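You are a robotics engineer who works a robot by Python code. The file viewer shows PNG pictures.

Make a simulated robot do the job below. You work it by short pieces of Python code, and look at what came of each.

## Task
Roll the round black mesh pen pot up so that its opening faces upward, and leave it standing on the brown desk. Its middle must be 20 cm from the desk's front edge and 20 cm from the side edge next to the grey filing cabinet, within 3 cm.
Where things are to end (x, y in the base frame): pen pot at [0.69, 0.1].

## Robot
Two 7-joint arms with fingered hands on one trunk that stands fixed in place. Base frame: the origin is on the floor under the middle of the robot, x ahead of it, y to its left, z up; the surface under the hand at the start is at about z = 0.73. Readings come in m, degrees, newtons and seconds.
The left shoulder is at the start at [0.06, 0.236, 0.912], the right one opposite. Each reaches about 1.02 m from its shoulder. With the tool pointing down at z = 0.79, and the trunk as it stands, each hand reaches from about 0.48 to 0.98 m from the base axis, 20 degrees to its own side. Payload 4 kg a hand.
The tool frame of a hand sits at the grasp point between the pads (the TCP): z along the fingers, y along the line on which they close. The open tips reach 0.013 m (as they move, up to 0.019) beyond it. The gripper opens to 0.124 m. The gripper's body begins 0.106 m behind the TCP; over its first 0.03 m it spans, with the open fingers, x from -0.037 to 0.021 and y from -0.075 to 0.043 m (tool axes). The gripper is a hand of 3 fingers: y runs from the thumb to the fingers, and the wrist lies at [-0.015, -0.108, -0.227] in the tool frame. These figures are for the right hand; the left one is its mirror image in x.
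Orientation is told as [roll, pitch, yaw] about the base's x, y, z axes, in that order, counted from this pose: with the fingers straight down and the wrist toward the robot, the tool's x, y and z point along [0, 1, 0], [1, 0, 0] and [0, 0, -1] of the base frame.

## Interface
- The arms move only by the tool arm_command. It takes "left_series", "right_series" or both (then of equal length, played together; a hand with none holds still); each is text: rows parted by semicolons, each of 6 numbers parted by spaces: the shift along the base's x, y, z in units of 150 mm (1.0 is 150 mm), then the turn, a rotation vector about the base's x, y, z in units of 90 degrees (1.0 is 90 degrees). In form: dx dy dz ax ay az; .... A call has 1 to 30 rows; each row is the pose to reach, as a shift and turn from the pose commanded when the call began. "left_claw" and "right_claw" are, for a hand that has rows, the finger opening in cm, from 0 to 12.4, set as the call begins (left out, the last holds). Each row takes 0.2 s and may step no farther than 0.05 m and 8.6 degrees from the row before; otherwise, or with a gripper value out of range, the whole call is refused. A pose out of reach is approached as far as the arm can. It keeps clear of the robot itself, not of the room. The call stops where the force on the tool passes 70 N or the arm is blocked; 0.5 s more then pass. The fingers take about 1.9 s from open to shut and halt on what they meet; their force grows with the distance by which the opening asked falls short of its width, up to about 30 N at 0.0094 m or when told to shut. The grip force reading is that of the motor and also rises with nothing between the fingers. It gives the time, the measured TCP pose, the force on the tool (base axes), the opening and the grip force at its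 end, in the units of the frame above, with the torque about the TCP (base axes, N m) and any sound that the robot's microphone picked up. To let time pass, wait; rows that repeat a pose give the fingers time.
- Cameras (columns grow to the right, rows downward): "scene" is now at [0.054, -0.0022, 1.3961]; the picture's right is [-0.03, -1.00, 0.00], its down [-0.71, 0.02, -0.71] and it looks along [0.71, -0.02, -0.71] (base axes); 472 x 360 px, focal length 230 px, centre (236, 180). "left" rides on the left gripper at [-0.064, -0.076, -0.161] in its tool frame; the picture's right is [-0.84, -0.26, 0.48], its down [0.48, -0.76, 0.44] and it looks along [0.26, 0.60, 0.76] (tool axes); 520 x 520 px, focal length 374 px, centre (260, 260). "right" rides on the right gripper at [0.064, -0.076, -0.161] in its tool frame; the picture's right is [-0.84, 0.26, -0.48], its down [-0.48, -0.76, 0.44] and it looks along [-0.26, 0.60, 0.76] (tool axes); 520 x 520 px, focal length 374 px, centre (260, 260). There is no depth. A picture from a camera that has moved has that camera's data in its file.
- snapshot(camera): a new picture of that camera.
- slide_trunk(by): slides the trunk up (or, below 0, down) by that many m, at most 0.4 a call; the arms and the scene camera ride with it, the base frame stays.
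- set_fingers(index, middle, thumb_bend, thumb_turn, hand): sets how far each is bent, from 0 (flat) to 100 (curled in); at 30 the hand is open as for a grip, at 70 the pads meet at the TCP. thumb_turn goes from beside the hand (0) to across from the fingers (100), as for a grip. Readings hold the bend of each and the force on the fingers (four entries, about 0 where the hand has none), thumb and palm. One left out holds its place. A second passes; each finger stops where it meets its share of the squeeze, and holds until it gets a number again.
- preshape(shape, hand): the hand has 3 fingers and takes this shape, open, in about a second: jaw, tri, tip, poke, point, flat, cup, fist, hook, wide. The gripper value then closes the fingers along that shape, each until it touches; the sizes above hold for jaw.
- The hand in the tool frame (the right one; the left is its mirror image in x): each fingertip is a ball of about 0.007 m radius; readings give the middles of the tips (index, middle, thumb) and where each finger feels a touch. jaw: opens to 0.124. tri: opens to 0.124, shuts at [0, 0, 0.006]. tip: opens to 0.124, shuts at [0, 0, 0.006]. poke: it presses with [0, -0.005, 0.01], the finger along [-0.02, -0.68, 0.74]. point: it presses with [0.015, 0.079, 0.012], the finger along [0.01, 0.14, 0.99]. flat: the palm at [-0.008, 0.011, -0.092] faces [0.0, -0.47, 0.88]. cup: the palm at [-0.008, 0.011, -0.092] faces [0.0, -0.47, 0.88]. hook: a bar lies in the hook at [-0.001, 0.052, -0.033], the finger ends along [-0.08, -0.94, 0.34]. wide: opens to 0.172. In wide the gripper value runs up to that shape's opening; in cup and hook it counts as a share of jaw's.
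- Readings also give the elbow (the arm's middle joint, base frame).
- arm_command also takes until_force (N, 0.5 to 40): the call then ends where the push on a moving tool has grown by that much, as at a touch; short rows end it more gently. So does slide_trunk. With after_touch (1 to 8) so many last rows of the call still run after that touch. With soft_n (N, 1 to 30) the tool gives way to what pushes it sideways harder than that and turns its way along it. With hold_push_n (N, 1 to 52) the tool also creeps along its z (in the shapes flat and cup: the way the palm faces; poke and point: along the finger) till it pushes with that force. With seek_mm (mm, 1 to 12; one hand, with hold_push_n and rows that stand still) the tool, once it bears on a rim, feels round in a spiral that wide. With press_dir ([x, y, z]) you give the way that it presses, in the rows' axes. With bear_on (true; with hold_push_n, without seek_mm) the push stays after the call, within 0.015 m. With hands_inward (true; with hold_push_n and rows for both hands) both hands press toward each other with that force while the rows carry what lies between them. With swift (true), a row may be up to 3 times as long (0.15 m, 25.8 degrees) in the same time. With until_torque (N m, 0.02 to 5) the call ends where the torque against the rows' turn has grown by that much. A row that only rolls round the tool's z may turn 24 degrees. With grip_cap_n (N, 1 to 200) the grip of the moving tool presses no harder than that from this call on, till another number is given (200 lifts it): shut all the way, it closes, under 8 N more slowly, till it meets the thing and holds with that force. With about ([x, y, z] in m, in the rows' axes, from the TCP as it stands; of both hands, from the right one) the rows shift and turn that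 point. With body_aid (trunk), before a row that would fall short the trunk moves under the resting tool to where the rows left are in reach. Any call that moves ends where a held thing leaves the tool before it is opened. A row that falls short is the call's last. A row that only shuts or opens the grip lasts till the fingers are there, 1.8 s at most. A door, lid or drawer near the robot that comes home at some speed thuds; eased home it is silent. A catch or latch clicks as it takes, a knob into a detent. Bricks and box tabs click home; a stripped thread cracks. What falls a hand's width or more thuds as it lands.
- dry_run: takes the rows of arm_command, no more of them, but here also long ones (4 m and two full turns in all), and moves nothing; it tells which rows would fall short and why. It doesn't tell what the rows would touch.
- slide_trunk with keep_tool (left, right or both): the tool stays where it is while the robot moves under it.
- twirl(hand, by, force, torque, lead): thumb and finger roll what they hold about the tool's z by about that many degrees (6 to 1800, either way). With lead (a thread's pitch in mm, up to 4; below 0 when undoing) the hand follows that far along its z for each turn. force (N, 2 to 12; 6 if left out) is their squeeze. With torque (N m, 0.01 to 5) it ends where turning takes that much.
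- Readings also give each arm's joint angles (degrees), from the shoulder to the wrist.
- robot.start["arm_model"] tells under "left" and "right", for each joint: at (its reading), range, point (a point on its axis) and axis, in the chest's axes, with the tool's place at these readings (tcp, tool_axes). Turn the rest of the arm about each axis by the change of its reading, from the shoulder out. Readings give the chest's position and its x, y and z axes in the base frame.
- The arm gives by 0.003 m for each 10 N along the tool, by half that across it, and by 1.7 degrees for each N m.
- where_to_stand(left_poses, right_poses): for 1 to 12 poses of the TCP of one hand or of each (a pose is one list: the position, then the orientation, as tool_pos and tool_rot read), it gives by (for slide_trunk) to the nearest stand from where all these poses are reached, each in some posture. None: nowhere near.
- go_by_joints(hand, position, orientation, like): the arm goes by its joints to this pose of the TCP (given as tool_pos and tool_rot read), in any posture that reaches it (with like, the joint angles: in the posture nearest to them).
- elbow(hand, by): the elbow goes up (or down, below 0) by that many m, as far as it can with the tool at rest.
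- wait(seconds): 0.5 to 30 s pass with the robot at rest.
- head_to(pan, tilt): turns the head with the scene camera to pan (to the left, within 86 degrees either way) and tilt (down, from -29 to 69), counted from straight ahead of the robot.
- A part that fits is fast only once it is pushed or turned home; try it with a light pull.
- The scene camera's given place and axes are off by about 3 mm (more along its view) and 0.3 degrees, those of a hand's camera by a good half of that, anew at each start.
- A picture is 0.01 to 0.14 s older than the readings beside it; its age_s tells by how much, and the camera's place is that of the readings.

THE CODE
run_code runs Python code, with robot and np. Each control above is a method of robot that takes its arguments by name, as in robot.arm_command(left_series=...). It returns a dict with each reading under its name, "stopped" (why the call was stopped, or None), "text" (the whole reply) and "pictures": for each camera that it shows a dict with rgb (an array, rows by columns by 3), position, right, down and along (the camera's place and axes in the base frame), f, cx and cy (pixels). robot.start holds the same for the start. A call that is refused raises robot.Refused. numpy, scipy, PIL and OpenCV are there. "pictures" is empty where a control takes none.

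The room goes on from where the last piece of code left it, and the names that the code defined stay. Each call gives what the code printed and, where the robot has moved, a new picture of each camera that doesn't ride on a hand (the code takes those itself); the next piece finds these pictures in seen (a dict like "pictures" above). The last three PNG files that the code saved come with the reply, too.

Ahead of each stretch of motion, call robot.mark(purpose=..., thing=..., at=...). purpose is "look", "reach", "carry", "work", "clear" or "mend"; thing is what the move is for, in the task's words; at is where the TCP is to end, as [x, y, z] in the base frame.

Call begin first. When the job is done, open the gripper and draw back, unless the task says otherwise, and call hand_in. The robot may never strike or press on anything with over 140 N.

Request:
begin()

```text
The code runs in /workdir/runs/start0.
t: 0.0
left_tool_pos: [0.6047, 0.2155, 1.1497]
left_tool_rot: [0.1, 0.1, 0.1]
left_force: [-0.3, 0.1, -0.3]
left_ft_torque: [0.0, -0.02, 0.0]
left_gripper_width: 0.1236
left_gripper_force: 0.0
left_shape: jaw
left_bend: [30.0, 30.0, 30.0, 98.0]
left_finger forces: [0.1, 0.0, 0.1, 0.0, 0.0, 0.0]
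left_fingertips: [[-0.0082, 0.0688, 0.0051], [0.0086, 0.0683, 0.0055], [0.0003, -0.0682, 0.0022]]
left_joint angles: [-15.7, 8.0, 5.6, 81.0, -32.8, 63.4, 22.0]
left_elbow: [0.1494, 0.3404, 1.2892]
right_tool_pos: [0.6938, -0.2245, 1.08]
right_tool_rot: [-0.1, 0.1, 0.1]
right_force: [-0.7, -0.3, 0.1]
right_ft_torque: [0.02, -0.03, 0.04]
right_gripper_width: 0.1236
right_gripper_force: 0.1
right_shape: jaw
right_bend: [30.0, 30.0, 30.0, 98.0]
right_finger forces: [0.0, 0.0, 0.0, 0.0, 0.1, 0.0]
right_fingertips: [[0.0076, 0.0694, 0.0057], [-0.0096, 0.069, 0.0051], [0.0009, -0.0699, 0.0023]]
right_joint angles: [-16.9, 19.2, -3.9, 75.2, -28.3, 54.6, 16.9]
right_elbow: [0.2208, -0.3152, 1.2699]
trunk travel left (down, up): [-0.275, 0.315]
chest position: [0.0021, -0.0002, 0.912]
chest axes: [[1.0, 0.0004, -0.0018], [-0.0004, 1.0, 0.0], [0.0018, 0.0, 1.0]]
head pan, tilt: [-1.6, 44.8]
at 0 s; pictures: scene
```

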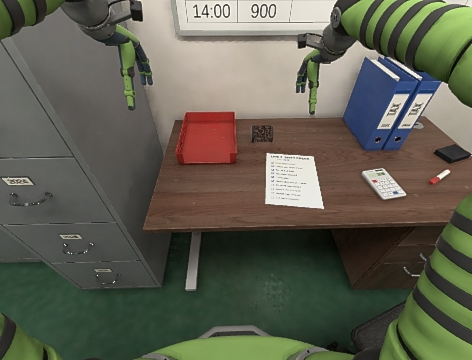

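```python
from PIL import Image
import json
print(robot.start.keys())
def save(p,name,scale=1,crop=None):
    im=Image.fromarray(p['rgb'])
    if crop: im=im.crop(crop)
    im=im.resize((int(im.width*scale),int(im.height*scale)),Image.LANCZOS); im.save(name)
P={}
for c in ['scene','left','right']:
    r=robot.snapshot(camera=c); P[c]=r['pictures'][c]
    print(c,{k:v for k,v in P[c].items() if k!='rgb'})
save(P['scene'],'s.png',3)
save(P['left'],'l.png',2);save(P['right'],'r.png',2)
print(robot.start['arm_model'])
```

```text
dict_keys(['stopped', 'text', 't', 'left_tool_pos', 'left_tool_rot', 'left_force', 'left_ft_torque', 'left_gripper_width', 'left_gripper_force', 'left_shape', 'left_bend', 'left_finger forces', 'left_fingertips', 'left_joint angles', 'left_elbow', 'right_tool_pos', 'right_tool_rot', 'right_force', 'right_ft_torque', 'right_gripper_width', 'right_gripper_force', 'right_shape', 'right_bend', 'right_finger forces', 'right_fingertips', 'right_joint angles', 'right_elbow', 'trunk travel left (down, up)', 'chest position', 'chest axes', 'head pan, tilt', 'pictures', 'arm_model'])
scene {'position': array([ 0.054 , -0.0022,  1.3961]), 'right': array([-2.750e-02, -9.996e-01,  1.000e-04]), 'down': array([-0.7055,  0.0193, -0.7084]), 'along': array([ 0.7081, -0.0195, -0.7058]), 'f': 230.5, 'cx': 236.0, 'cy': 180.0, 'age_s': 0.026}
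left {'position': array([0.5296, 0.1533, 1.3095]), 'right': array([-0.2573, -0.8379, -0.4813]), 'down': array([-0.761 ,  0.4826, -0.4335]), 'along': array([ 0.5955,  0.2547, -0.7618]), 'f': 373.6, 'cx': 260.0, 'cy': 260.0, 'age_s': 0.039}
right {'position': array([ 0.6175, -0.1611,  1.2418]), 'right': array([ 0.2581, -0.8381,  0.4805]), 'down': array([-0.7599, -0.4832, -0.4347]), 'along': array([ 0.5965, -0.2529, -0.7617]), 'f': 373.6, 'cx': 260.0, 'cy': 260.0, 'age_s': 0.029}
{'left': {'at': [-15.75, 7.96, 5.6, 81.02, -32.75, 63.37, 21.98], 'range': [[-129.0, 129.0], [-84.0, 118.0], [-147.0, 147.0], [2.0, 147.0], [-164.0, 164.0], [-115.0, 115.0], [-172.0, 172.0]], 'point': [[0.0586, 0.1766, -0.1613], [0.0583, 0.2356, 0.0004], [0.074, 0.2718, 0.1129], [0.1468, 0.3413, 0.3754], [0.257, 0.3158, 0.429], [0.4922, 0.2313, 0.4653], [0.5345, 0.2313, 0.4095]], 'axis': [[-0.0017, 0.3429, 0.9394], [0.272, 0.9041, -0.3295], [-0.1315, -0.3043, -0.9435], [0.3636, 0.8706, -0.3315], [-0.9315, 0.3344, -0.1435], [0.2982, 0.9274, 0.2257], [-0.604, 0.0002, 0.797]], 'slides': [False, False, False, False, False, False, False], 'tcp': [0.6005, 0.2161, 0.2389], 'tool_axes': [[-0.0001, 1.0, -0.0004], [1.0, 0.0001, 0.0027], [0.0027, -0.0004, -1.0]]}, 'right': {'at': [-16.87, 19.15, -3.91, 75.2, -28.33, 54.57, 16.93], 'range': [[-129.0, 129.0], [-84.0, 118.0], [-147.0, 147.0], [2.0, 147.0], [-164.0, 164.0], [-115.0, 115.0], [-172.0, 172.0]], 'point': [[0.0586, -0.1766, -0.1613], [0.0583, -0.2356, 0.0004], [0.0956, -0.2636, 0.1102], [0.2187, -0.3168, 0.3572], [0.3368, -0.3005, 0.3955], [0.5821, -0.2404, 0.3977], [0.6243, -0.2404, 0.3419]], 'axis': [[0.0017, 0.3429, -0.9394], [-0.2909, 0.8989, 0.3276], [0.3123, -0.2345, 0.9206], [-0.2285, 0.9221, 0.3124], [0.9713, 0.2378, 0.0086], [-0.2326, 0.9566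, -0.1758], [0.6039, 0.0003, -0.7971]], 'slides': [False, False, False, False, False, False, False], 'tcp': [0.6902, -0.2253, 0.1713], 'tool_axes': [[-0.0005, 1.0, 0.0], [1.0, 0.0005, 0.0026], [0.0026, 0.0, -1.0]]}}
at 0 s; pictures: s.png, l.png, r.png
```

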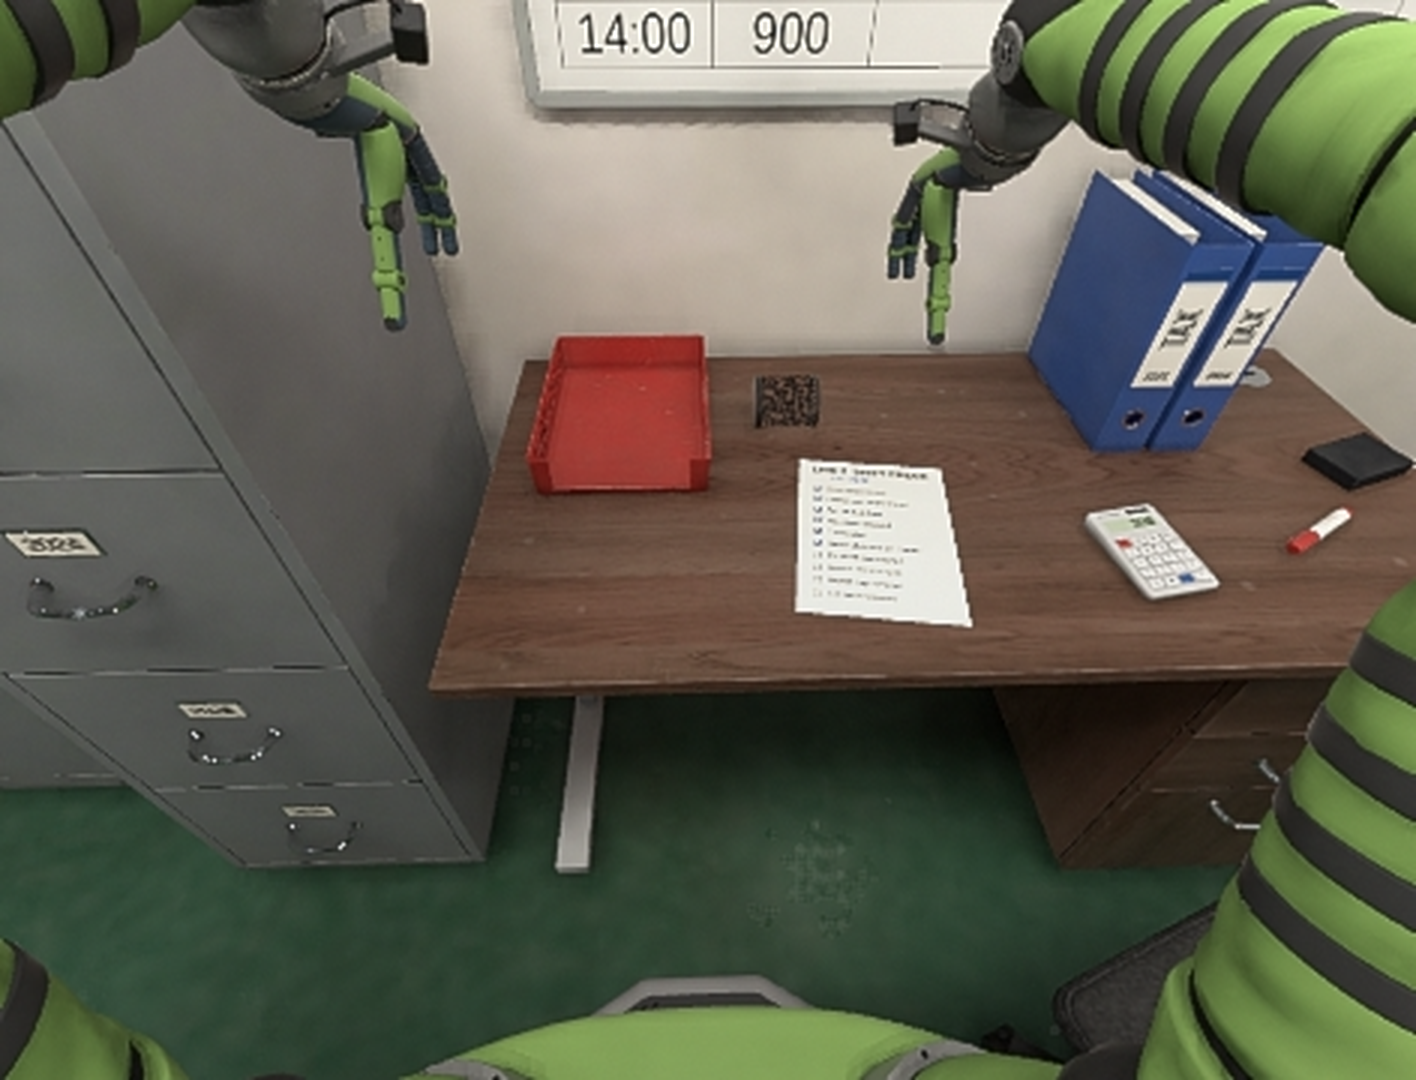

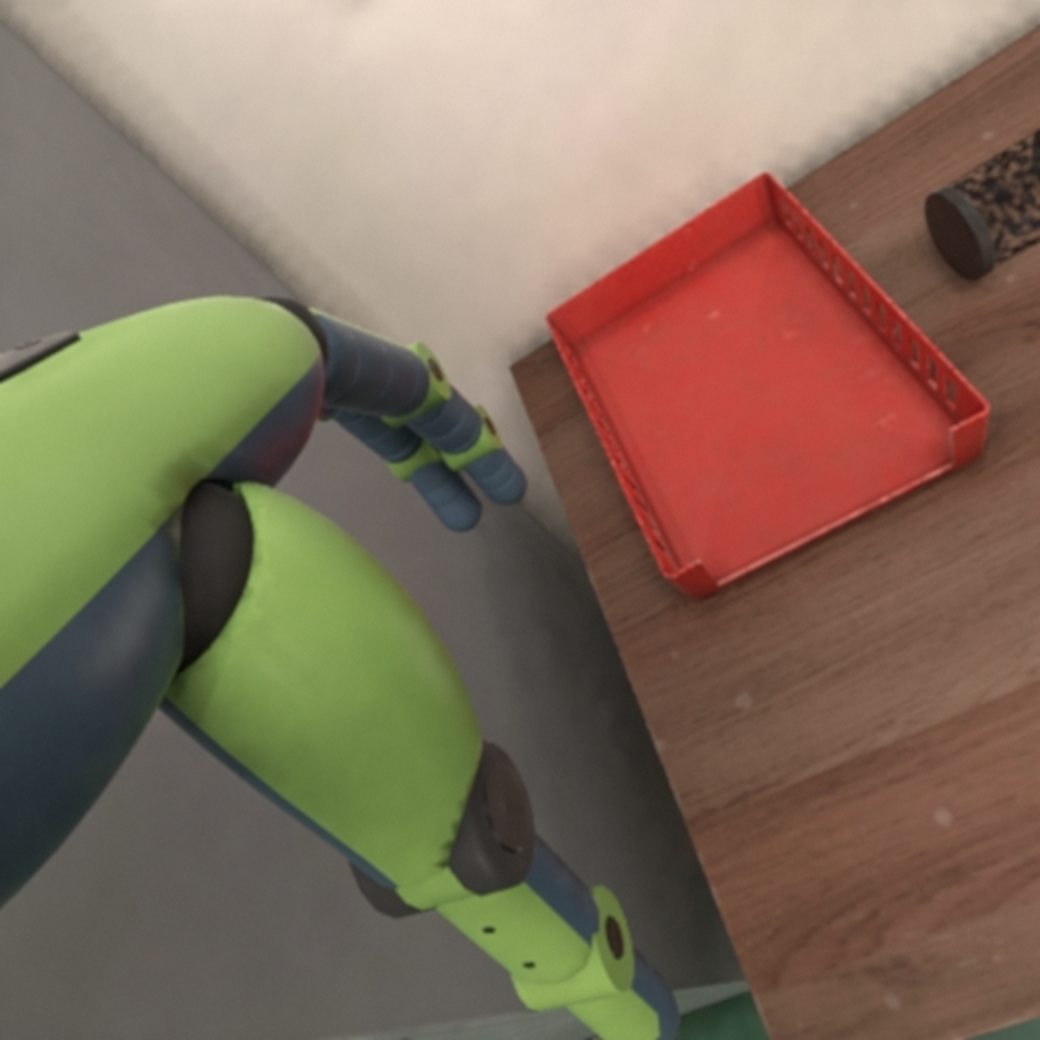

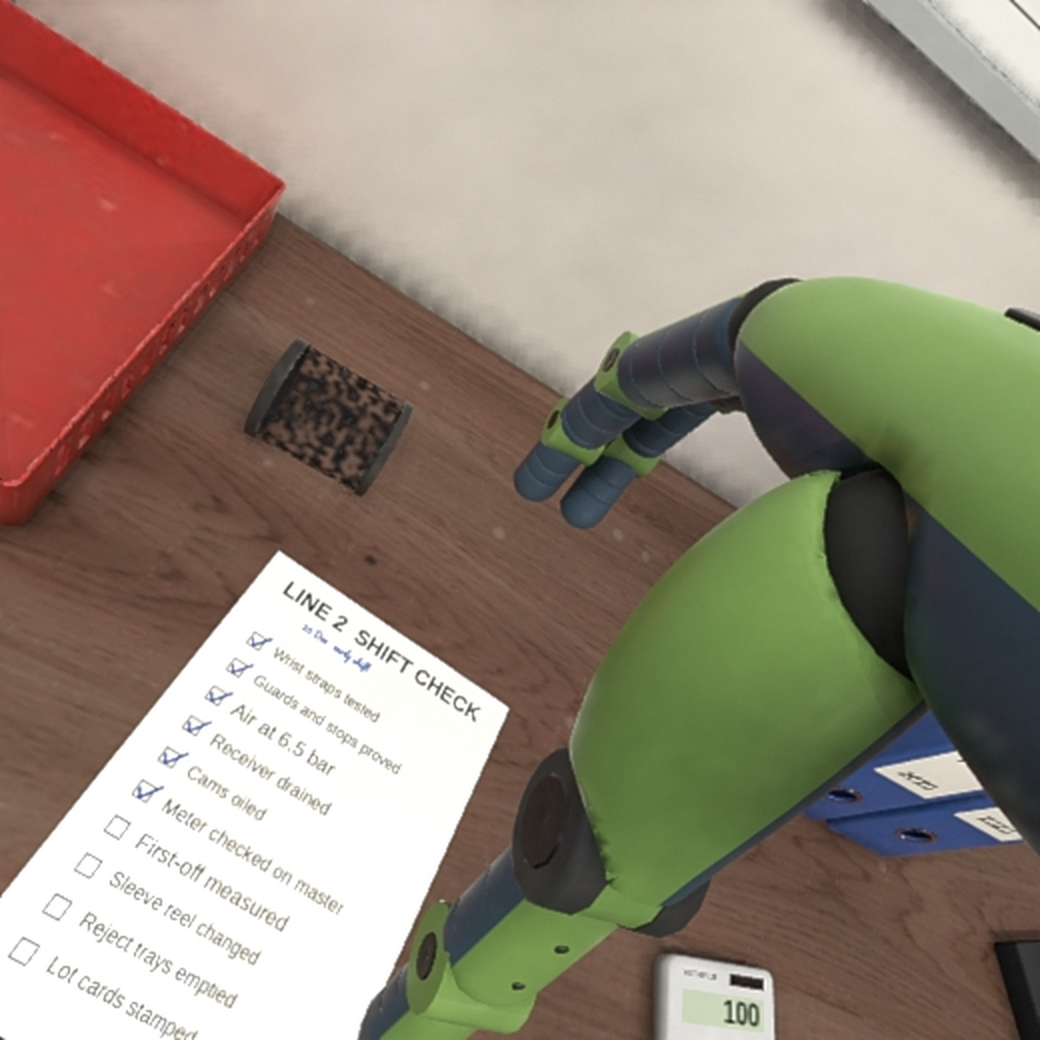

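```python
save(P['scene'],'s.png',12,(230,105,300,165))
save(P['left'],'l.png',8,(420,50,520,160));save(P['right'],'r.png',8,(105,150,225,265))
```

```text
at 0 s; pictures: s.png, l.png, r.png
```

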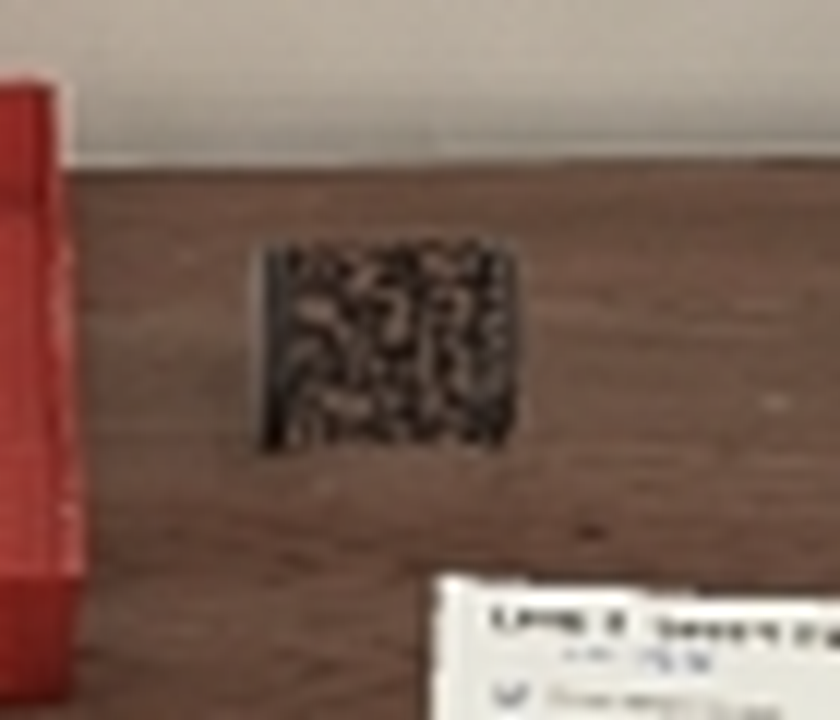

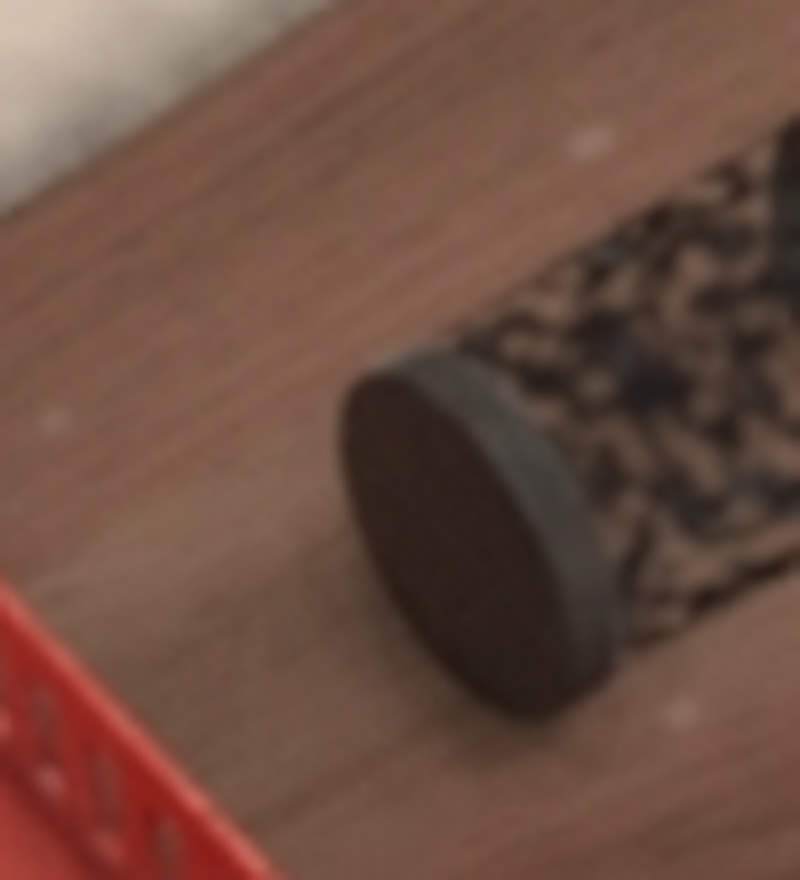

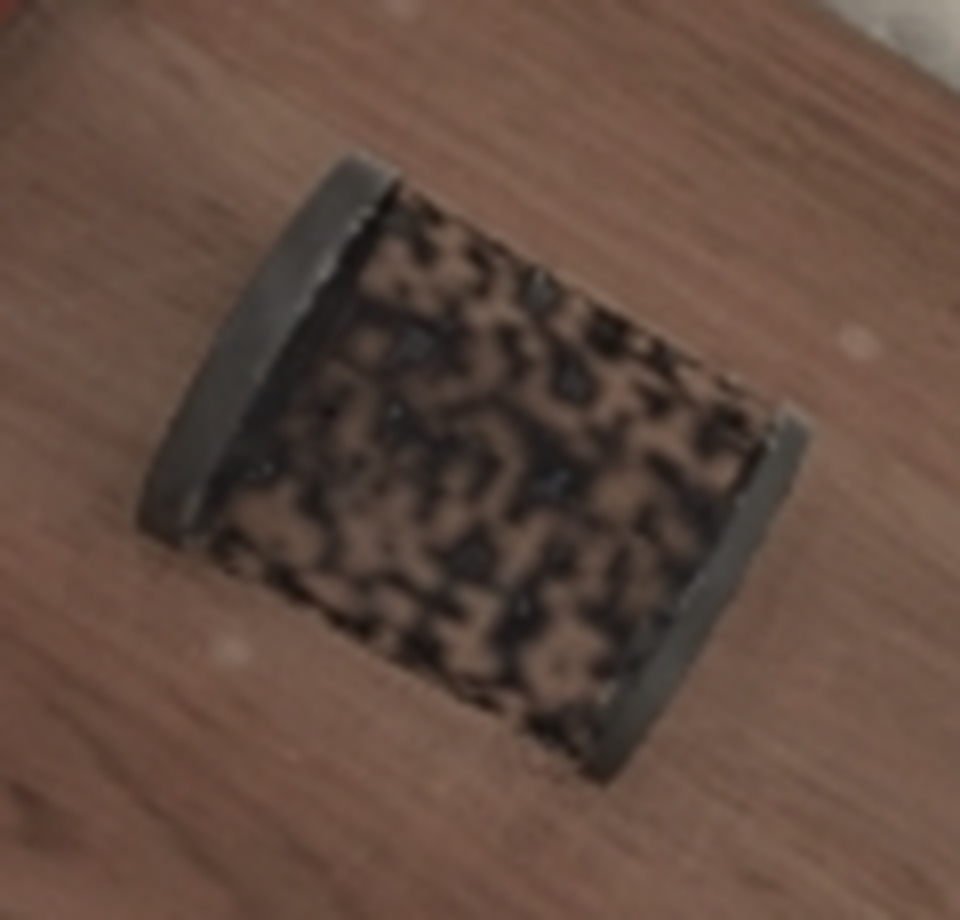

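```python
def ray(p,u,v):
    d=p['along']+p['right']*(u-p['cx'])/p['f']+p['down']*(v-p['cy'])/p['f']
    return p['position'],d/np.linalg.norm(d)
def onz(p,u,v,z):
    o,d=ray(p,u,v); return o+d*(z-o[2])/d[2]
def proj(p,X):
    X=np.asarray(X)-p['position']; z=X@p['along']
    return np.stack([p['cx']+p['f']*(X@p['right'])/z,p['cy']+p['f']*(X@p['down'])/z],-1)
def tri(obs):
    A=np.zeros((3,3));b=np.zeros(3)
    for p,u,v in obs:
        o,d=ray(p,u,v);M=np.eye(3)-np.outer(d,d);A+=M;b+=M@o
    X=np.linalg.solve(A,b)
    return X,[np.round(proj(p,X)-[u,v],1) for p,u,v in obs]
S,L,R=P['scene'],P['left'],P['right']
np.set_printoptions(precision=4,suppress=True)
print('paper TL',tri([(S,800/3,459/3),(R,278/2,551/2)]))
print('paper TR',tri([(S,941/3,468/3),(R,510/2,710/2)]))
print('tray back right top',tri([(S,704/3,337/3),(R,285/2,185/2),(L,767/2,173/2)]))
print('tray back left top',tri([(S,556/3,337/3),(L,547/2,317/2)]))
print('tray front right top',tri([(S,711/3,459/3),(L,990/2,409/2)]))
print('desk back left',tri([(S,525/3,361/3),(L,511/2,368/2)]))
print('spot',tri([(R,105+400/8,150+5/8),(L,420+590/8,50+143/8)]))
print('spot',tri([(R,105+230/8,150+651/8),(L,420+681/8,50+714/8)]))
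for n,(u,v) in dict(fl=(430,686),fr=(1340,668),bl=(525,361),br=(1275,351),trayfl=(538,492),trayfr=(707,490),binder=(1092,450),binderb=(1030,356),pbl=(796,610),pbr=(971,626)).items():
    print(n,onz(S,u/3,v/3,0.73))
```

```text
paper TL (array([ 0.8703, -0.1623,  0.7504]), [array([-0.1, -0. ]), array([0.2, 0.2])])
paper TR (array([ 0.84  , -0.3655,  0.7527]), [array([-0.3,  0.1]), array([0.8, 0.5])])
tray back right top (array([ 1.14  , -0.0227,  0.8034]), [array([-0.5,  0.4]), array([0.2, 0.2]), array([ 0.6, -1.6])])
tray back left top (array([1.1111, 0.2214, 0.8247]), [array([-0.1,  0. ]), array([ 0.1, -0.2])])
tray front right top (array([ 0.8106, -0.0251,  0.7982]), [array([-0.5,  0.4]), array([ 1.1, -1.7])])
desk back left (array([1.1532, 0.2914, 0.7567]), [array([ 0., -0.]), array([-0.1,  0.1])])
spot (array([ 0.9471, -0.1057,  0.8934]), [array([-2.4,  4.5]), array([-2.1, -4. ])])
spot (array([ 0.9407, -0.1227,  0.7356]), [array([ 0.1, -0.3]), array([0.2, 0.3])])
fl [0.498  0.2987 0.73  ]
fr [ 0.4937 -0.7421  0.73  ]
bl [1.1989 0.3038 0.73  ]
br [ 1.1965 -1.1005  0.73  ]
trayfl [0.8288 0.2259 0.73  ]
trayfr [ 0.8265 -0.022   0.73  ]
binder [ 0.9059 -0.6287  0.73  ]
binderb [ 1.1911 -0.6333  0.73  ]
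pbl [ 0.5965 -0.1262  0.73  ]
pbr [ 0.5657 -0.3355  0.73  ]
at 0 s; pictures: none, as the robot has not moved
```

```python
for zt in [0.73,0.74,0.75]:
    zc=zt+0.04
    pts=[onz(R,105+u/8,150+v/8,zc) for u,v in [(350,153),(140,530),(812,420),(605,785)]]
    print(zt,'R',np.array(pts)[:,:2].round(4).tolist())
    pts=[onz(S,230+u/12,105+v/12,zc) for u,v in [(255,240),(260,455),(520,240),(512,448)]]
    print(zt,'S',np.array(pts)[:,:2].round(4).tolist())
    print('L bottom centre',onz(L,420+466/8,50+545/8,zc))
from scipy.optimize import least_squares
def circ(c,ax,r,n=200):
    a=np.cross(ax,[0,0,1.]) if abs(ax[2])<0.9 else np.cross(ax,[1.,0,0]);a/=np.linalg.norm(a);b=np.cross(ax,a);t=np.linspace(0,2*np.pi,n)
    return c+r*(np.outer(np.cos(t),a)+np.outer(np.sin(t),b))
obsB={'L':[(420+u/8,50+v/8) for u,v in [(340,430),(355,510),(410,620),(480,698),(540,720),(583,680),(560,560),(510,460),(440,390),(380,372)]],
 'R':[(105+u/8,150+v/8) for u,v in [(345,155),(300,205),(245,290),(190,390),(150,470),(138,520)]],
 'S':[(230+u/12,105+v/12) for u,v in [(255,245),(253,330),(260,450)]]}
obsT={'R':[(105+u/8,150+v/8) for u,v in [(812,425),(785,500),(735,600),(670,710),(610,783)]],'S':[(230+u/12,105+v/12) for u,v in [(518,245),(524,330),(512,445)]]}
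C={'L':L,'R':R,'S':S}
def res(x):
    c=x[:3];ax=np.array([np.sin(x[3]),-np.cos(x[3]),0]);r=x[4];h=x[5];o=[]
    for ob,s in((obsB,-1),(obsT,1)):
        for k,pts in ob.items():
            q=proj(C[k],circ(c+s*ax*h/2,ax,r,1500))
            for p in pts:o.append(np.min(np.linalg.norm(q-p,axis=1)))
    return o
f=least_squares(res,[0.98,-0.14,0.775,0,0.04,0.1],diff_step=1e-3);print(f.x,np.round(f.fun,1))
```

```text
0.73 R [[1.0335, -0.0937], [0.9314, -0.1015], [1.0355, -0.1973], [0.9316, -0.1941]]
0.73 S [[1.0742, -0.1075], [0.9212, -0.098], [1.0711, -0.2192], [0.9231, -0.195]]
L bottom centre [ 0.9806 -0.1035  0.77  ]
0.74 R [[1.0246, -0.0951], [0.9247, -0.1028], [1.0266, -0.1965], [0.9249, -0.1934]]
0.74 S [[1.0579, -0.1058], [0.9074, -0.0965], [1.0549, -0.2157], [0.9092, -0.1919]]
L bottom centre [ 0.9722 -0.0987  0.78  ]
0.75 R [[1.0158, -0.0965], [0.9181, -0.104], [1.0178, -0.1957], [0.9183, -0.1927]]
0.75 S [[1.0416, -0.1041], [0.8935, -0.0949], [1.0386, -0.2122], [0.8953, -0.1888]]
L bottom centre [ 0.9638 -0.094   0.79  ]
[ 0.9753 -0.1475  0.7772  0.009   0.0401  0.0976] [0.1 0.1 0.1 0.2 0.3 0.1 0.3 0.3 0.  0.5 0.4 0.  0.1 0.  0.2 0.4 0.9 0.7
 0.2 0.2 0.3 0.1 0.1 0.3 1.3 0.6 0.4]
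at 0 s; pictures: none, as the robot has not moved
```

```python
from scipy.spatial.transform import Rotation as Rot, Slerp
N=np.array([[0,1,0],[1,0,0],[0,0,-1.]]).T
def RR(rpy): return Rot.from_euler('xyz',rpy,degrees=True)
def rows(p0,r0,poses):
    return '; '.join(' '.join('%.5f'%v for v in list((np.array(p)-p0)/0.15)+list((r*r0.inv()).as_rotvec()/(np.pi/2))) for p,r in poses)
p0=np.array(robot.start['right_tool_pos']);r0=RR(robot.start['right_tool_rot'])
pot=np.array([0.975,-0.1475,0.777])
for th,ph in [(45,-20),(40,-20),(35,-20),(35,-15),(30,-15),(40,-25),(30,-20)]:
    rg=RR([th,ph,0]);T=rg.as_matrix()@N
    g=pot-0.006*T[:,2]
    w=g+T@[-0.015,-0.108,-0.227]
    fin=np.array([0.69,0.1,0.79])
    poses=[(g-0.10*T[:,2],rg),(g,rg),(g+[-0.04,0,0.09],rg),(fin+[0,0,0.05],RR([th-90,0,55])),(fin,RR([th-90,0,55]))]
    d=robot.dry_run(right_series=rows(p0,r0,poses))
    print(th,ph,w,np.linalg.norm(w-[0.06,-0.236,0.912]).round(3),d['text'])
```

```text
45 -20 [ 0.8208 -0.3229  0.8849] 0.766 every row is in reach
right fingertips at the last pose, as now bent (base frame): [[0.727, 0.157, 0.782], [0.737, 0.15, 0.794], [0.651, 0.042, 0.79]]
40 -20 [ 0.8158 -0.3088  0.8987] 0.759 every row is in reach
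right fingertips at the last pose, as now bent (base frame): [[0.728, 0.157, 0.782], [0.737, 0.15, 0.795], [0.651, 0.042, 0.79]]
35 -20 [ 0.8112 -0.2934  0.9113] 0.753 every row is in reach
right fingertips at the last pose, as now bent (base frame): [[0.728, 0.156, 0.782], [0.736, 0.15, 0.796], [0.651, 0.042, 0.79]]
35 -15 [ 0.8235 -0.2934  0.9251] 0.766 every row is in reach
right fingertips at the last pose, as now bent (base frame): [[0.728, 0.156, 0.782], [0.736, 0.15, 0.796], [0.651, 0.042, 0.79]]
30 -15 [ 0.8204 -0.277   0.9367] 0.762 every row is in reach
right fingertips at the last pose, as now bent (base frame): [[0.729, 0.156, 0.782], [0.736, 0.151, 0.797], [0.651, 0.042, 0.79]]
40 -25 [ 0.8058 -0.3088  0.8844] 0.75 every row is in reach
right fingertips at the last pose, as now bent (base frame): [[0.728, 0.157, 0.782], [0.737, 0.15, 0.795], [0.651, 0.042, 0.79]]
30 -20 [ 0.8071 -0.277   0.9226] 0.748 every row is in reach
right fingertips at the last pose, as now bent (base frame): [[0.729, 0.156, 0.782], [0.736, 0.151, 0.797], [0.651, 0.042, 0.79]]
at 0 s; pictures: scene
```

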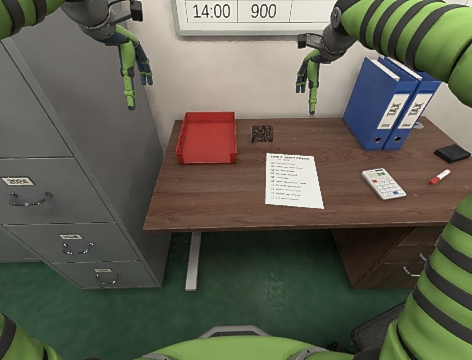

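```python
cmd=[p0.copy(),r0]
def ease(n):
    t=np.arange(1,n+1)/n
    return 0.35*t+0.65*(0.5-0.5*np.cos(np.pi*t))
def line(p1,r1,n):
    s=ease(n);sl=Slerp([0,1],Rot.concatenate([cmd[1],r1]))
    return [(cmd[0]+(np.array(p1)-cmd[0])*k,sl(min(k,1.0))) for k in s]
def steps(poses):
    ps=[cmd[0]]+[p for p,r in poses];rs=[cmd[1]]+[r for p,r in poses]
    return max(np.linalg.norm(ps[i+1]-ps[i]) for i in range(len(poses))),max(np.degrees((rs[i+1]*rs[i].inv()).magnitude()) for i in range(len(poses)))
def show(r):
    for k in r:
        if k.startswith('right') or k in('stopped','t','chest position') or 'sound' in k: print(k,r[k])
def go(poses,**kw):
    r=robot.arm_command(right_series=rows(cmd[0],cmd[1],poses),**kw)
    if r['stopped'] is None: cmd[0]=np.array(poses[-1][0]);cmd[1]=poses[-1][1]
    else: cmd[0]=np.array(r['right_tool_pos']);cmd[1]=RR(r['right_tool_rot'])
    print('\n'.join(l for l in r['text'].split('\n') if not l.startswith('left')));return r
rg=RR([35,-20,0]);T=rg.as_matrix()@N
g=pot-0.006*T[:,2];pre=g-0.10*T[:,2]
ps=line(pre,rg,11);print(steps(ps),g,pre)
print(robot.dry_run(right_series=rows(cmd[0],cmd[1],ps))['text'])
robot.mark(purpose='reach',thing='pen pot',at=g.round(3).tolist())
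r=go(ps,right_claw=11.2)
R2=robot.snapshot(camera='right')['pictures']['right'];save(R2,'r.png',2)
```

```text
(np.float64(0.041705942341632406), np.float64(5.007093383938376)) [ 0.9733 -0.1509  0.7816] [ 0.9453 -0.2083  0.8586]
every row is in reach
right fingertips at the last pose, as now bent (base frame): [[1.009, -0.2, 0.884], [1.013, -0.214, 0.875], [0.88, -0.208, 0.835]]
t: 3.5
right_tool_pos: [0.9455, -0.2079, 0.8588]
right_tool_rot: [35.0, -20.1, -0.2]
right_force: [0.0, -0.1, -0.3]
right_ft_torque: [0.02, 0.0, 0.02]
right_gripper_width: 0.1125
right_gripper_force: 0.1
right_shape: jaw
right_bend: [34.0, 34.0, 33.0, 98.0]
right_finger forces: [0.1, 0.0, 0.0, 0.0, 0.0, 0.0]
right_fingertips: [[0.0072, 0.0631, 0.0047], [-0.0097, 0.0633, 0.0051], [0.0007, -0.0639, 0.004]]
right_joint angles: [18.9, 61.0, 32.7, 48.3, 3.2, 23.5, -22.4]
right_elbow: [0.4123, -0.3834, 1.0335]
right joints allow a turn about the tool's z of: [70.0, -30.0]
trunk travel left (down, up): [-0.275, 0.315]
chest position: [0.0018, -0.0003, 0.9115]
chest axes: [[1.0, 0.0, -0.0024], [0.0, 1.0, 0.0002], [0.0024, -0.0002, 1.0]]
head pan, tilt: [-1.6, 44.8]
at 4 s; pictures: scene, r.png
```

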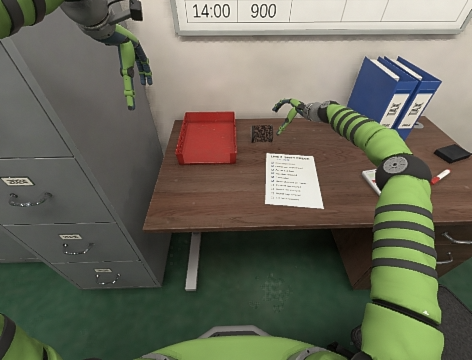

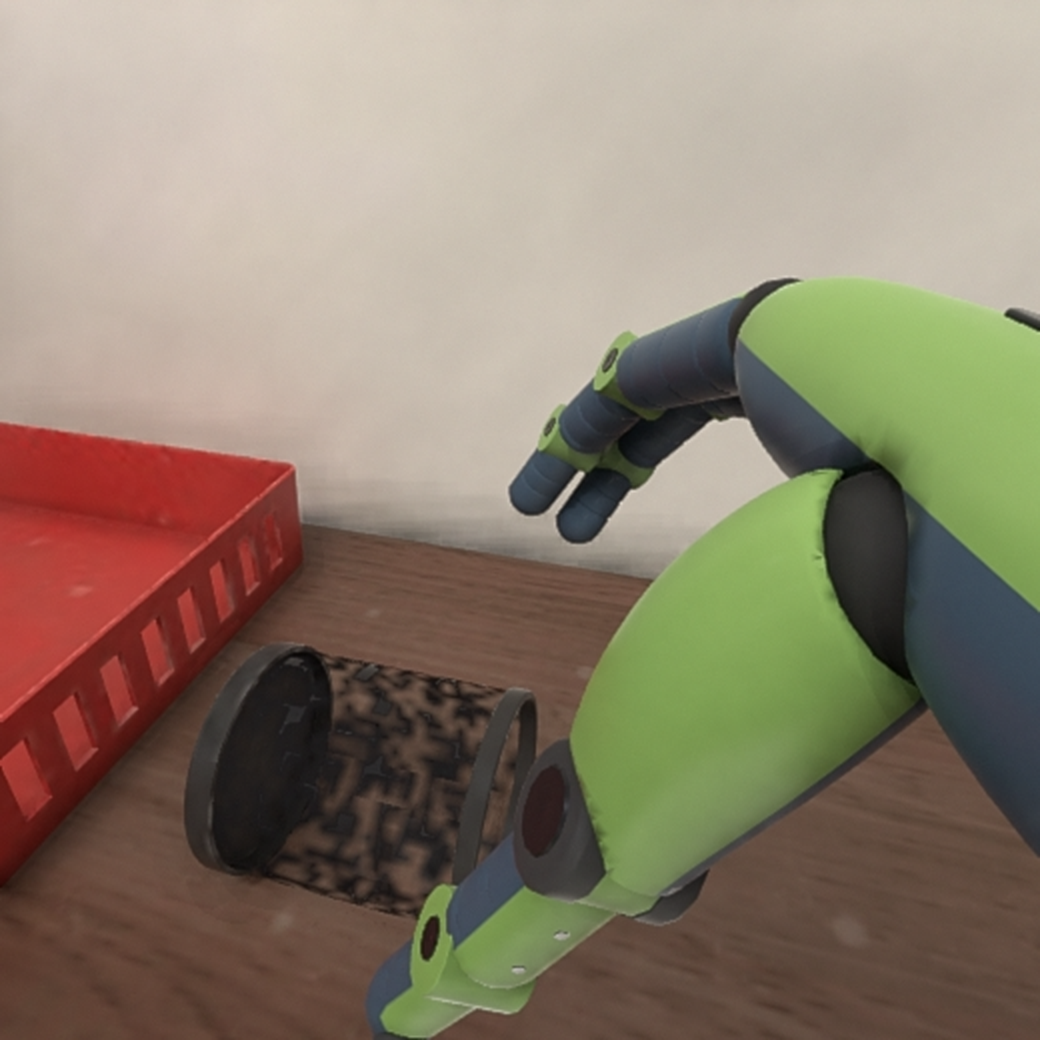

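```python
from PIL import ImageDraw
def overlay(p,c,ax,r,h,name,scale,crop):
    im=Image.fromarray(p['rgb']).crop(crop);im=im.resize((im.width*scale,im.height*scale),Image.LANCZOS);d=ImageDraw.Draw(im)
    for s,col in((-1,'cyan'),(1,'yellow')):
        q=(proj(p,circ(np.array(c)+s*np.array(ax)*h/2,np.array(ax),r,60))-crop[:2])*scale
        for u,v in q:d.ellipse((u-1.5,v-1.5,u+1.5,v+1.5),fill=col)
    im.save(name)
x=f.x
overlay(R2,x[:3],[np.sin(x[3]),-np.cos(x[3]),0],x[4],x[5],'o.png',5,(80,300,290,480))
```

```text
at 4 s; pictures: o.png
```

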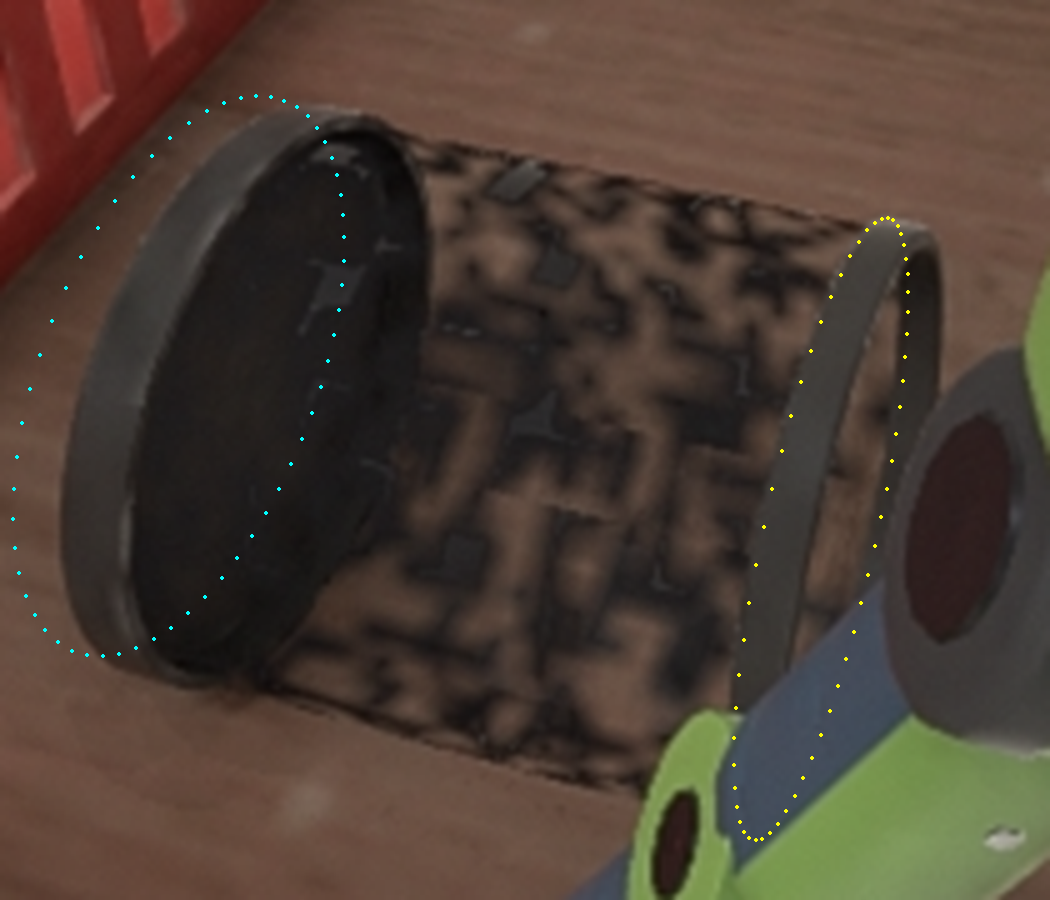

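```python
C['R2']=R2
cv=lambda pts:[(80+u/5,300+v/5) for u,v in pts]
obsB['R2']=cv([(300,106),(250,122),(195,175),(140,250),(95,350),(68,440),(60,530),(72,610),(105,660)])
obsT['R2']=cv([(925,228),(940,270),(942,340),(905,255),(870,335),(838,430),(812,540),(792,660)])
W={'L':0.4,'S':0.4,'R':1,'R2':1}
def res(x):
    c=x[:3];ax=np.array([np.sin(x[3]),-np.cos(x[3]),0]);r=x[4];h=x[5];o=[]
    for ob,s in((obsB,-1),(obsT,1)):
        for k,pts in ob.items():
            q=proj(C[k],circ(c+s*ax*h/2,ax,r,3000))
            for p in pts:o.append(W[k]*np.min(np.linalg.norm(q-p,axis=1)))
    return o
best=None
for z0 in (0.765,0.77,0.775):
    f=least_squares(res,[0.982,-0.148,z0,0.001,0.041,0.1],x_scale=[1,1,1,10,1,1],diff_step=1e-4);print(f.x,f.cost)
    if best is None or f.cost<best.cost:best=f
x=best.x;print(np.round(best.fun,1))
overlay(R2,x[:3],[np.sin(x[3]),-np.cos(x[3]),0],x[4],x[5],'o.png',5,(80,300,290,480))
overlay(R,x[:3],[np.sin(x[3]),-np.cos(x[3]),0],x[4],x[5],'o2.png',8,(105,150,225,265))
print('spot',tri([(R,105+230/8,150+651/8),(R2,80+305/5,300+802/5)]))
print('spot',tri([(R,105+400/8,150+5/8),(R2,80+535/5,300+32/5)]))
print('spot',tri([(R,105+857/8,150+343/8),(R2,585/2,673/2)]))
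print('tray',tri([(R,285/2,185/2),(R2,294/2,465/2)]))
```

```text
[ 0.9826 -0.1493  0.7667  0.008   0.0418  0.1011] 16.14055083604529
[ 0.9823 -0.1495  0.7671  0.0069  0.0418  0.1011] 15.90720711468396
[ 0.9826 -0.1493  0.7666  0.008   0.0418  0.1011] 16.137234207651336
[0.8 1.  1.1 1.2 0.9 0.7 1.  1.3 1.1 0.5 0.7 1.1 1.2 1.1 1.2 0.4 0.6 0.2
 0.1 0.2 0.1 0.8 0.4 0.4 0.  0.1 0.1 0.2 2.1 0.6 1.7 1.2 1.8 0.6 0.1 0.1
 0.6 0.8 0.4 0.5 0.6 0.  0.  0.2]
spot (array([ 0.9481, -0.1221,  0.7215]), [array([-0.1,  0.5]), array([ 0. , -1.3])])
spot (array([ 1.1218, -0.0775,  0.723 ]), [array([ 0.3, -0.3]), array([-0.4,  0.6])])
spot (array([ 1.1131, -0.2031,  0.716 ]), [array([ 0.5, -0.4]), array([-0.7,  1.1])])
tray (array([ 1.1523, -0.0198,  0.7948]), [array([ 0.6, -0.4]), array([-0.7,  0.9])])
at 4 s; pictures: o.png, o2.png
```

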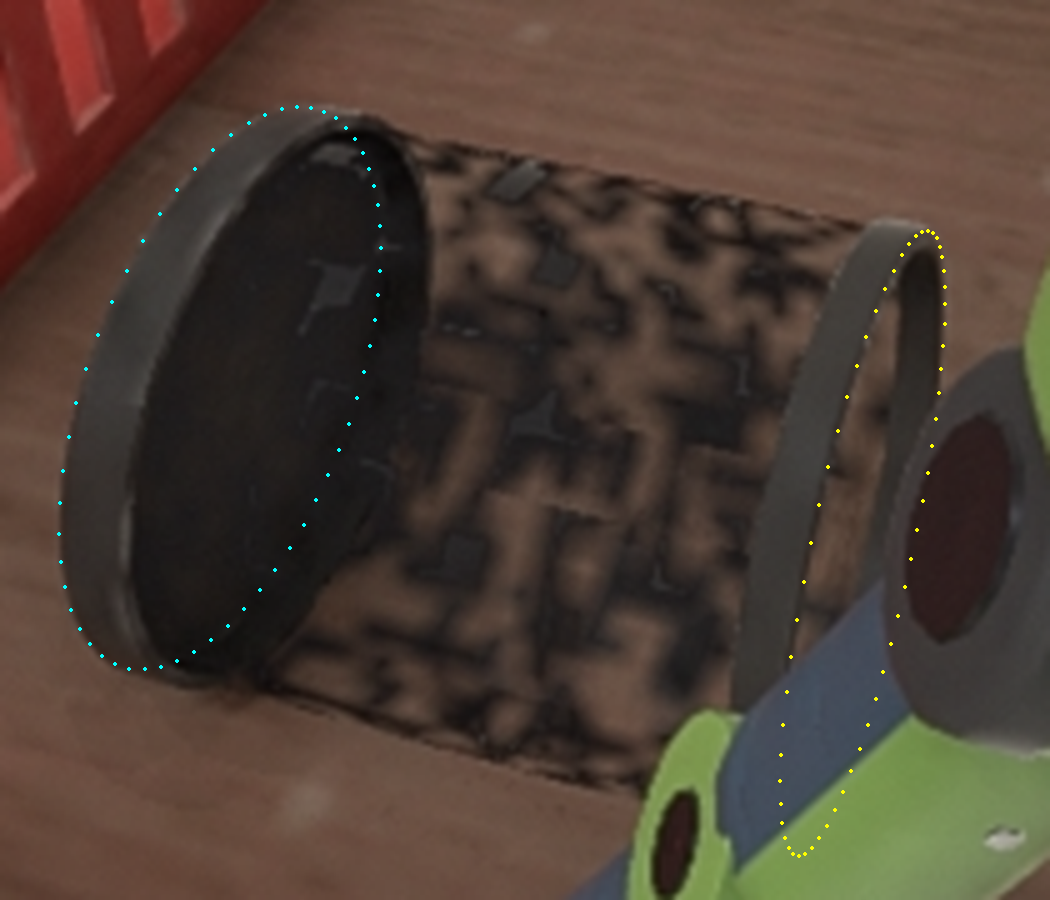

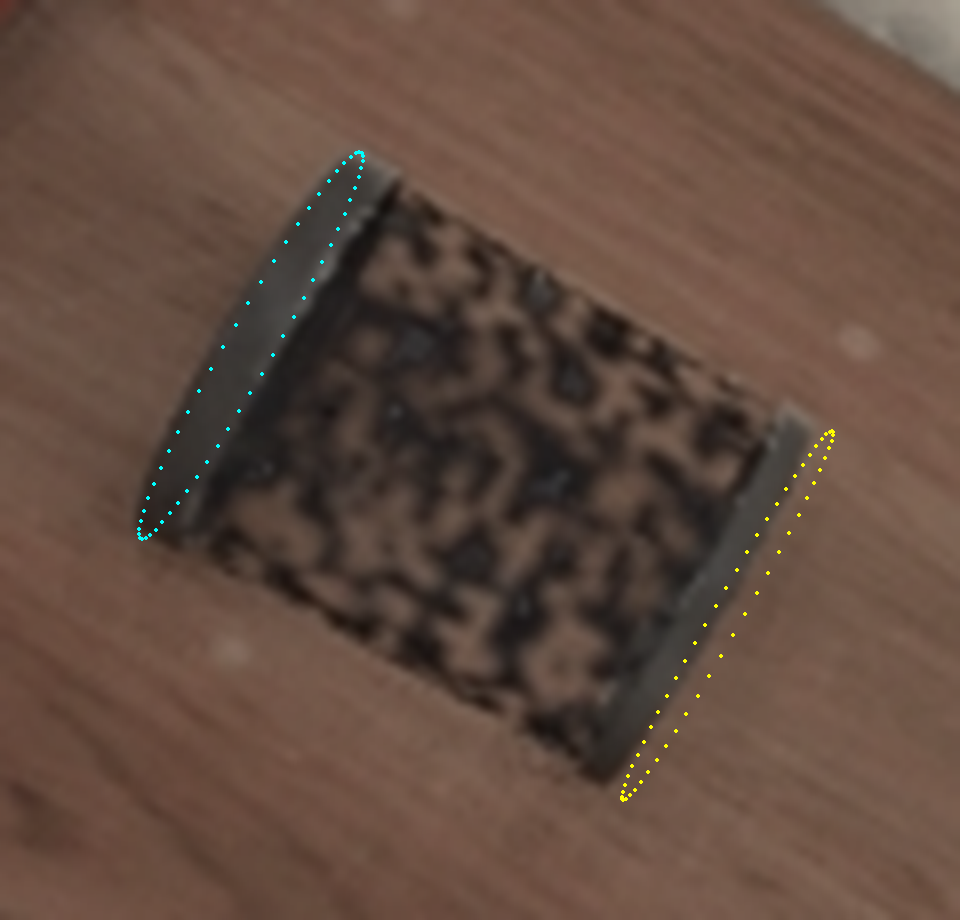

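```python
pot=np.array([0.982,-0.149,0.769]);g=pot-0.005*T[:,2]
ps=line(g,rg,6);print(steps(ps),g)
d=robot.dry_run(right_series=rows(cmd[0],cmd[1],ps))['text'];print(d)
if 'every row' in d:
    robot.mark(purpose='reach',thing='pen pot',at=g.round(3).tolist())
    r=go(ps)
    if r['stopped'] is None and np.linalg.norm(r['right_force'])<4:
        r=go([(g,rg)],right_claw=0,grip_cap_n=12)
R3=robot.snapshot(camera='right')['pictures']['right'];save(R3,'r.png',2)
S3=robot.snapshot(camera='scene')['pictures']['scene'];save(S3,'s.png',8,(220,85,340,175))
```

```text
(np.float64(0.0239708755728422), np.float64(7.301109446494387e-15)) [ 0.9806 -0.1519  0.7728]
every row is in reach
right fingertips at the last pose, as now bent (base frame): [[1.039, -0.143, 0.796], [1.042, -0.157, 0.787], [0.921, -0.15, 0.749]]
t: 5.3
right_tool_pos: [0.9816, -0.1518, 0.7738]
right_tool_rot: [35.1, -20.0, -0.3]
right_force: [0.4, 0.2, 0.0]
right_ft_torque: [0.0, 0.03, 0.01]
right_gripper_width: 0.1125
right_gripper_force: 0.3
right_shape: jaw
right_bend: [34.0, 34.0, 33.0, 98.0]
right_finger forces: [0.0, 0.0, 0.0, 0.0, 0.0, 0.0]
right_fingertips: [[0.0072, 0.0631, 0.0047], [-0.0097, 0.0633, 0.0051], [0.0007, -0.0639, 0.004]]
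right_joint angles: [12.8, 75.3, 32.2, 33.1, 2.3, 23.7, -24.9]
right_elbow: [0.4469, -0.3236, 0.9569]
right joints allow a turn about the tool's z of: [50.0, -10.0]
trunk travel left (down, up): [-0.275, 0.315]
chest position: [0.002, -0.0001, 0.9115]
chest axes: [[1.0, 0.0, -0.0026], [0.0, 1.0, 0.0], [0.0026, 0.0, 1.0]]
head pan, tilt: [-1.6, 44.8]
t: 9.1
right_tool_pos: [0.9817, -0.1516, 0.7741]
right_tool_rot: [35.1, -20.1, -0.2]
right_force: [0.5, -0.7, 1.2]
right_mean force: [0.03, 0.26, 0.22]
right_ft_torque: [0.02, -0.01, 0.01]
right_gripper_width: 0.0053
right_gripper_force: 0.1
right_shape: jaw
right_bend: [70.0, 69.0, 66.0, 100.0]
right_finger forces: [0.0, 0.3, 0.0, 0.1, 0.0, 0.0]
right_fingertips: [[0.0079, 0.0057, 0.0047], [-0.009, 0.0091, 0.005], [0.0003, -0.012, 0.0078]]
right_touch: [-, [-0.0136, 0.0278, -0.0089], -]
right_joint angles: [12.8, 75.2, 32.2, 33.2, 2.3, 23.6, -24.9]
right_elbow: [0.4469, -0.3236, 0.9569]
right joints allow a turn about the tool's z of: [50.0, -10.0]
trunk travel left (down, up): [-0.275, 0.315]
chest position: [0.002, -0.0001, 0.9115]
chest axes: [[1.0, 0.0, -0.0026], [0.0, 1.0, 0.0], [0.0026, 0.0, 1.0]]
head pan, tilt: [-1.6, 44.8]
at 9 s; pictures: scene, r.png, s.png
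```

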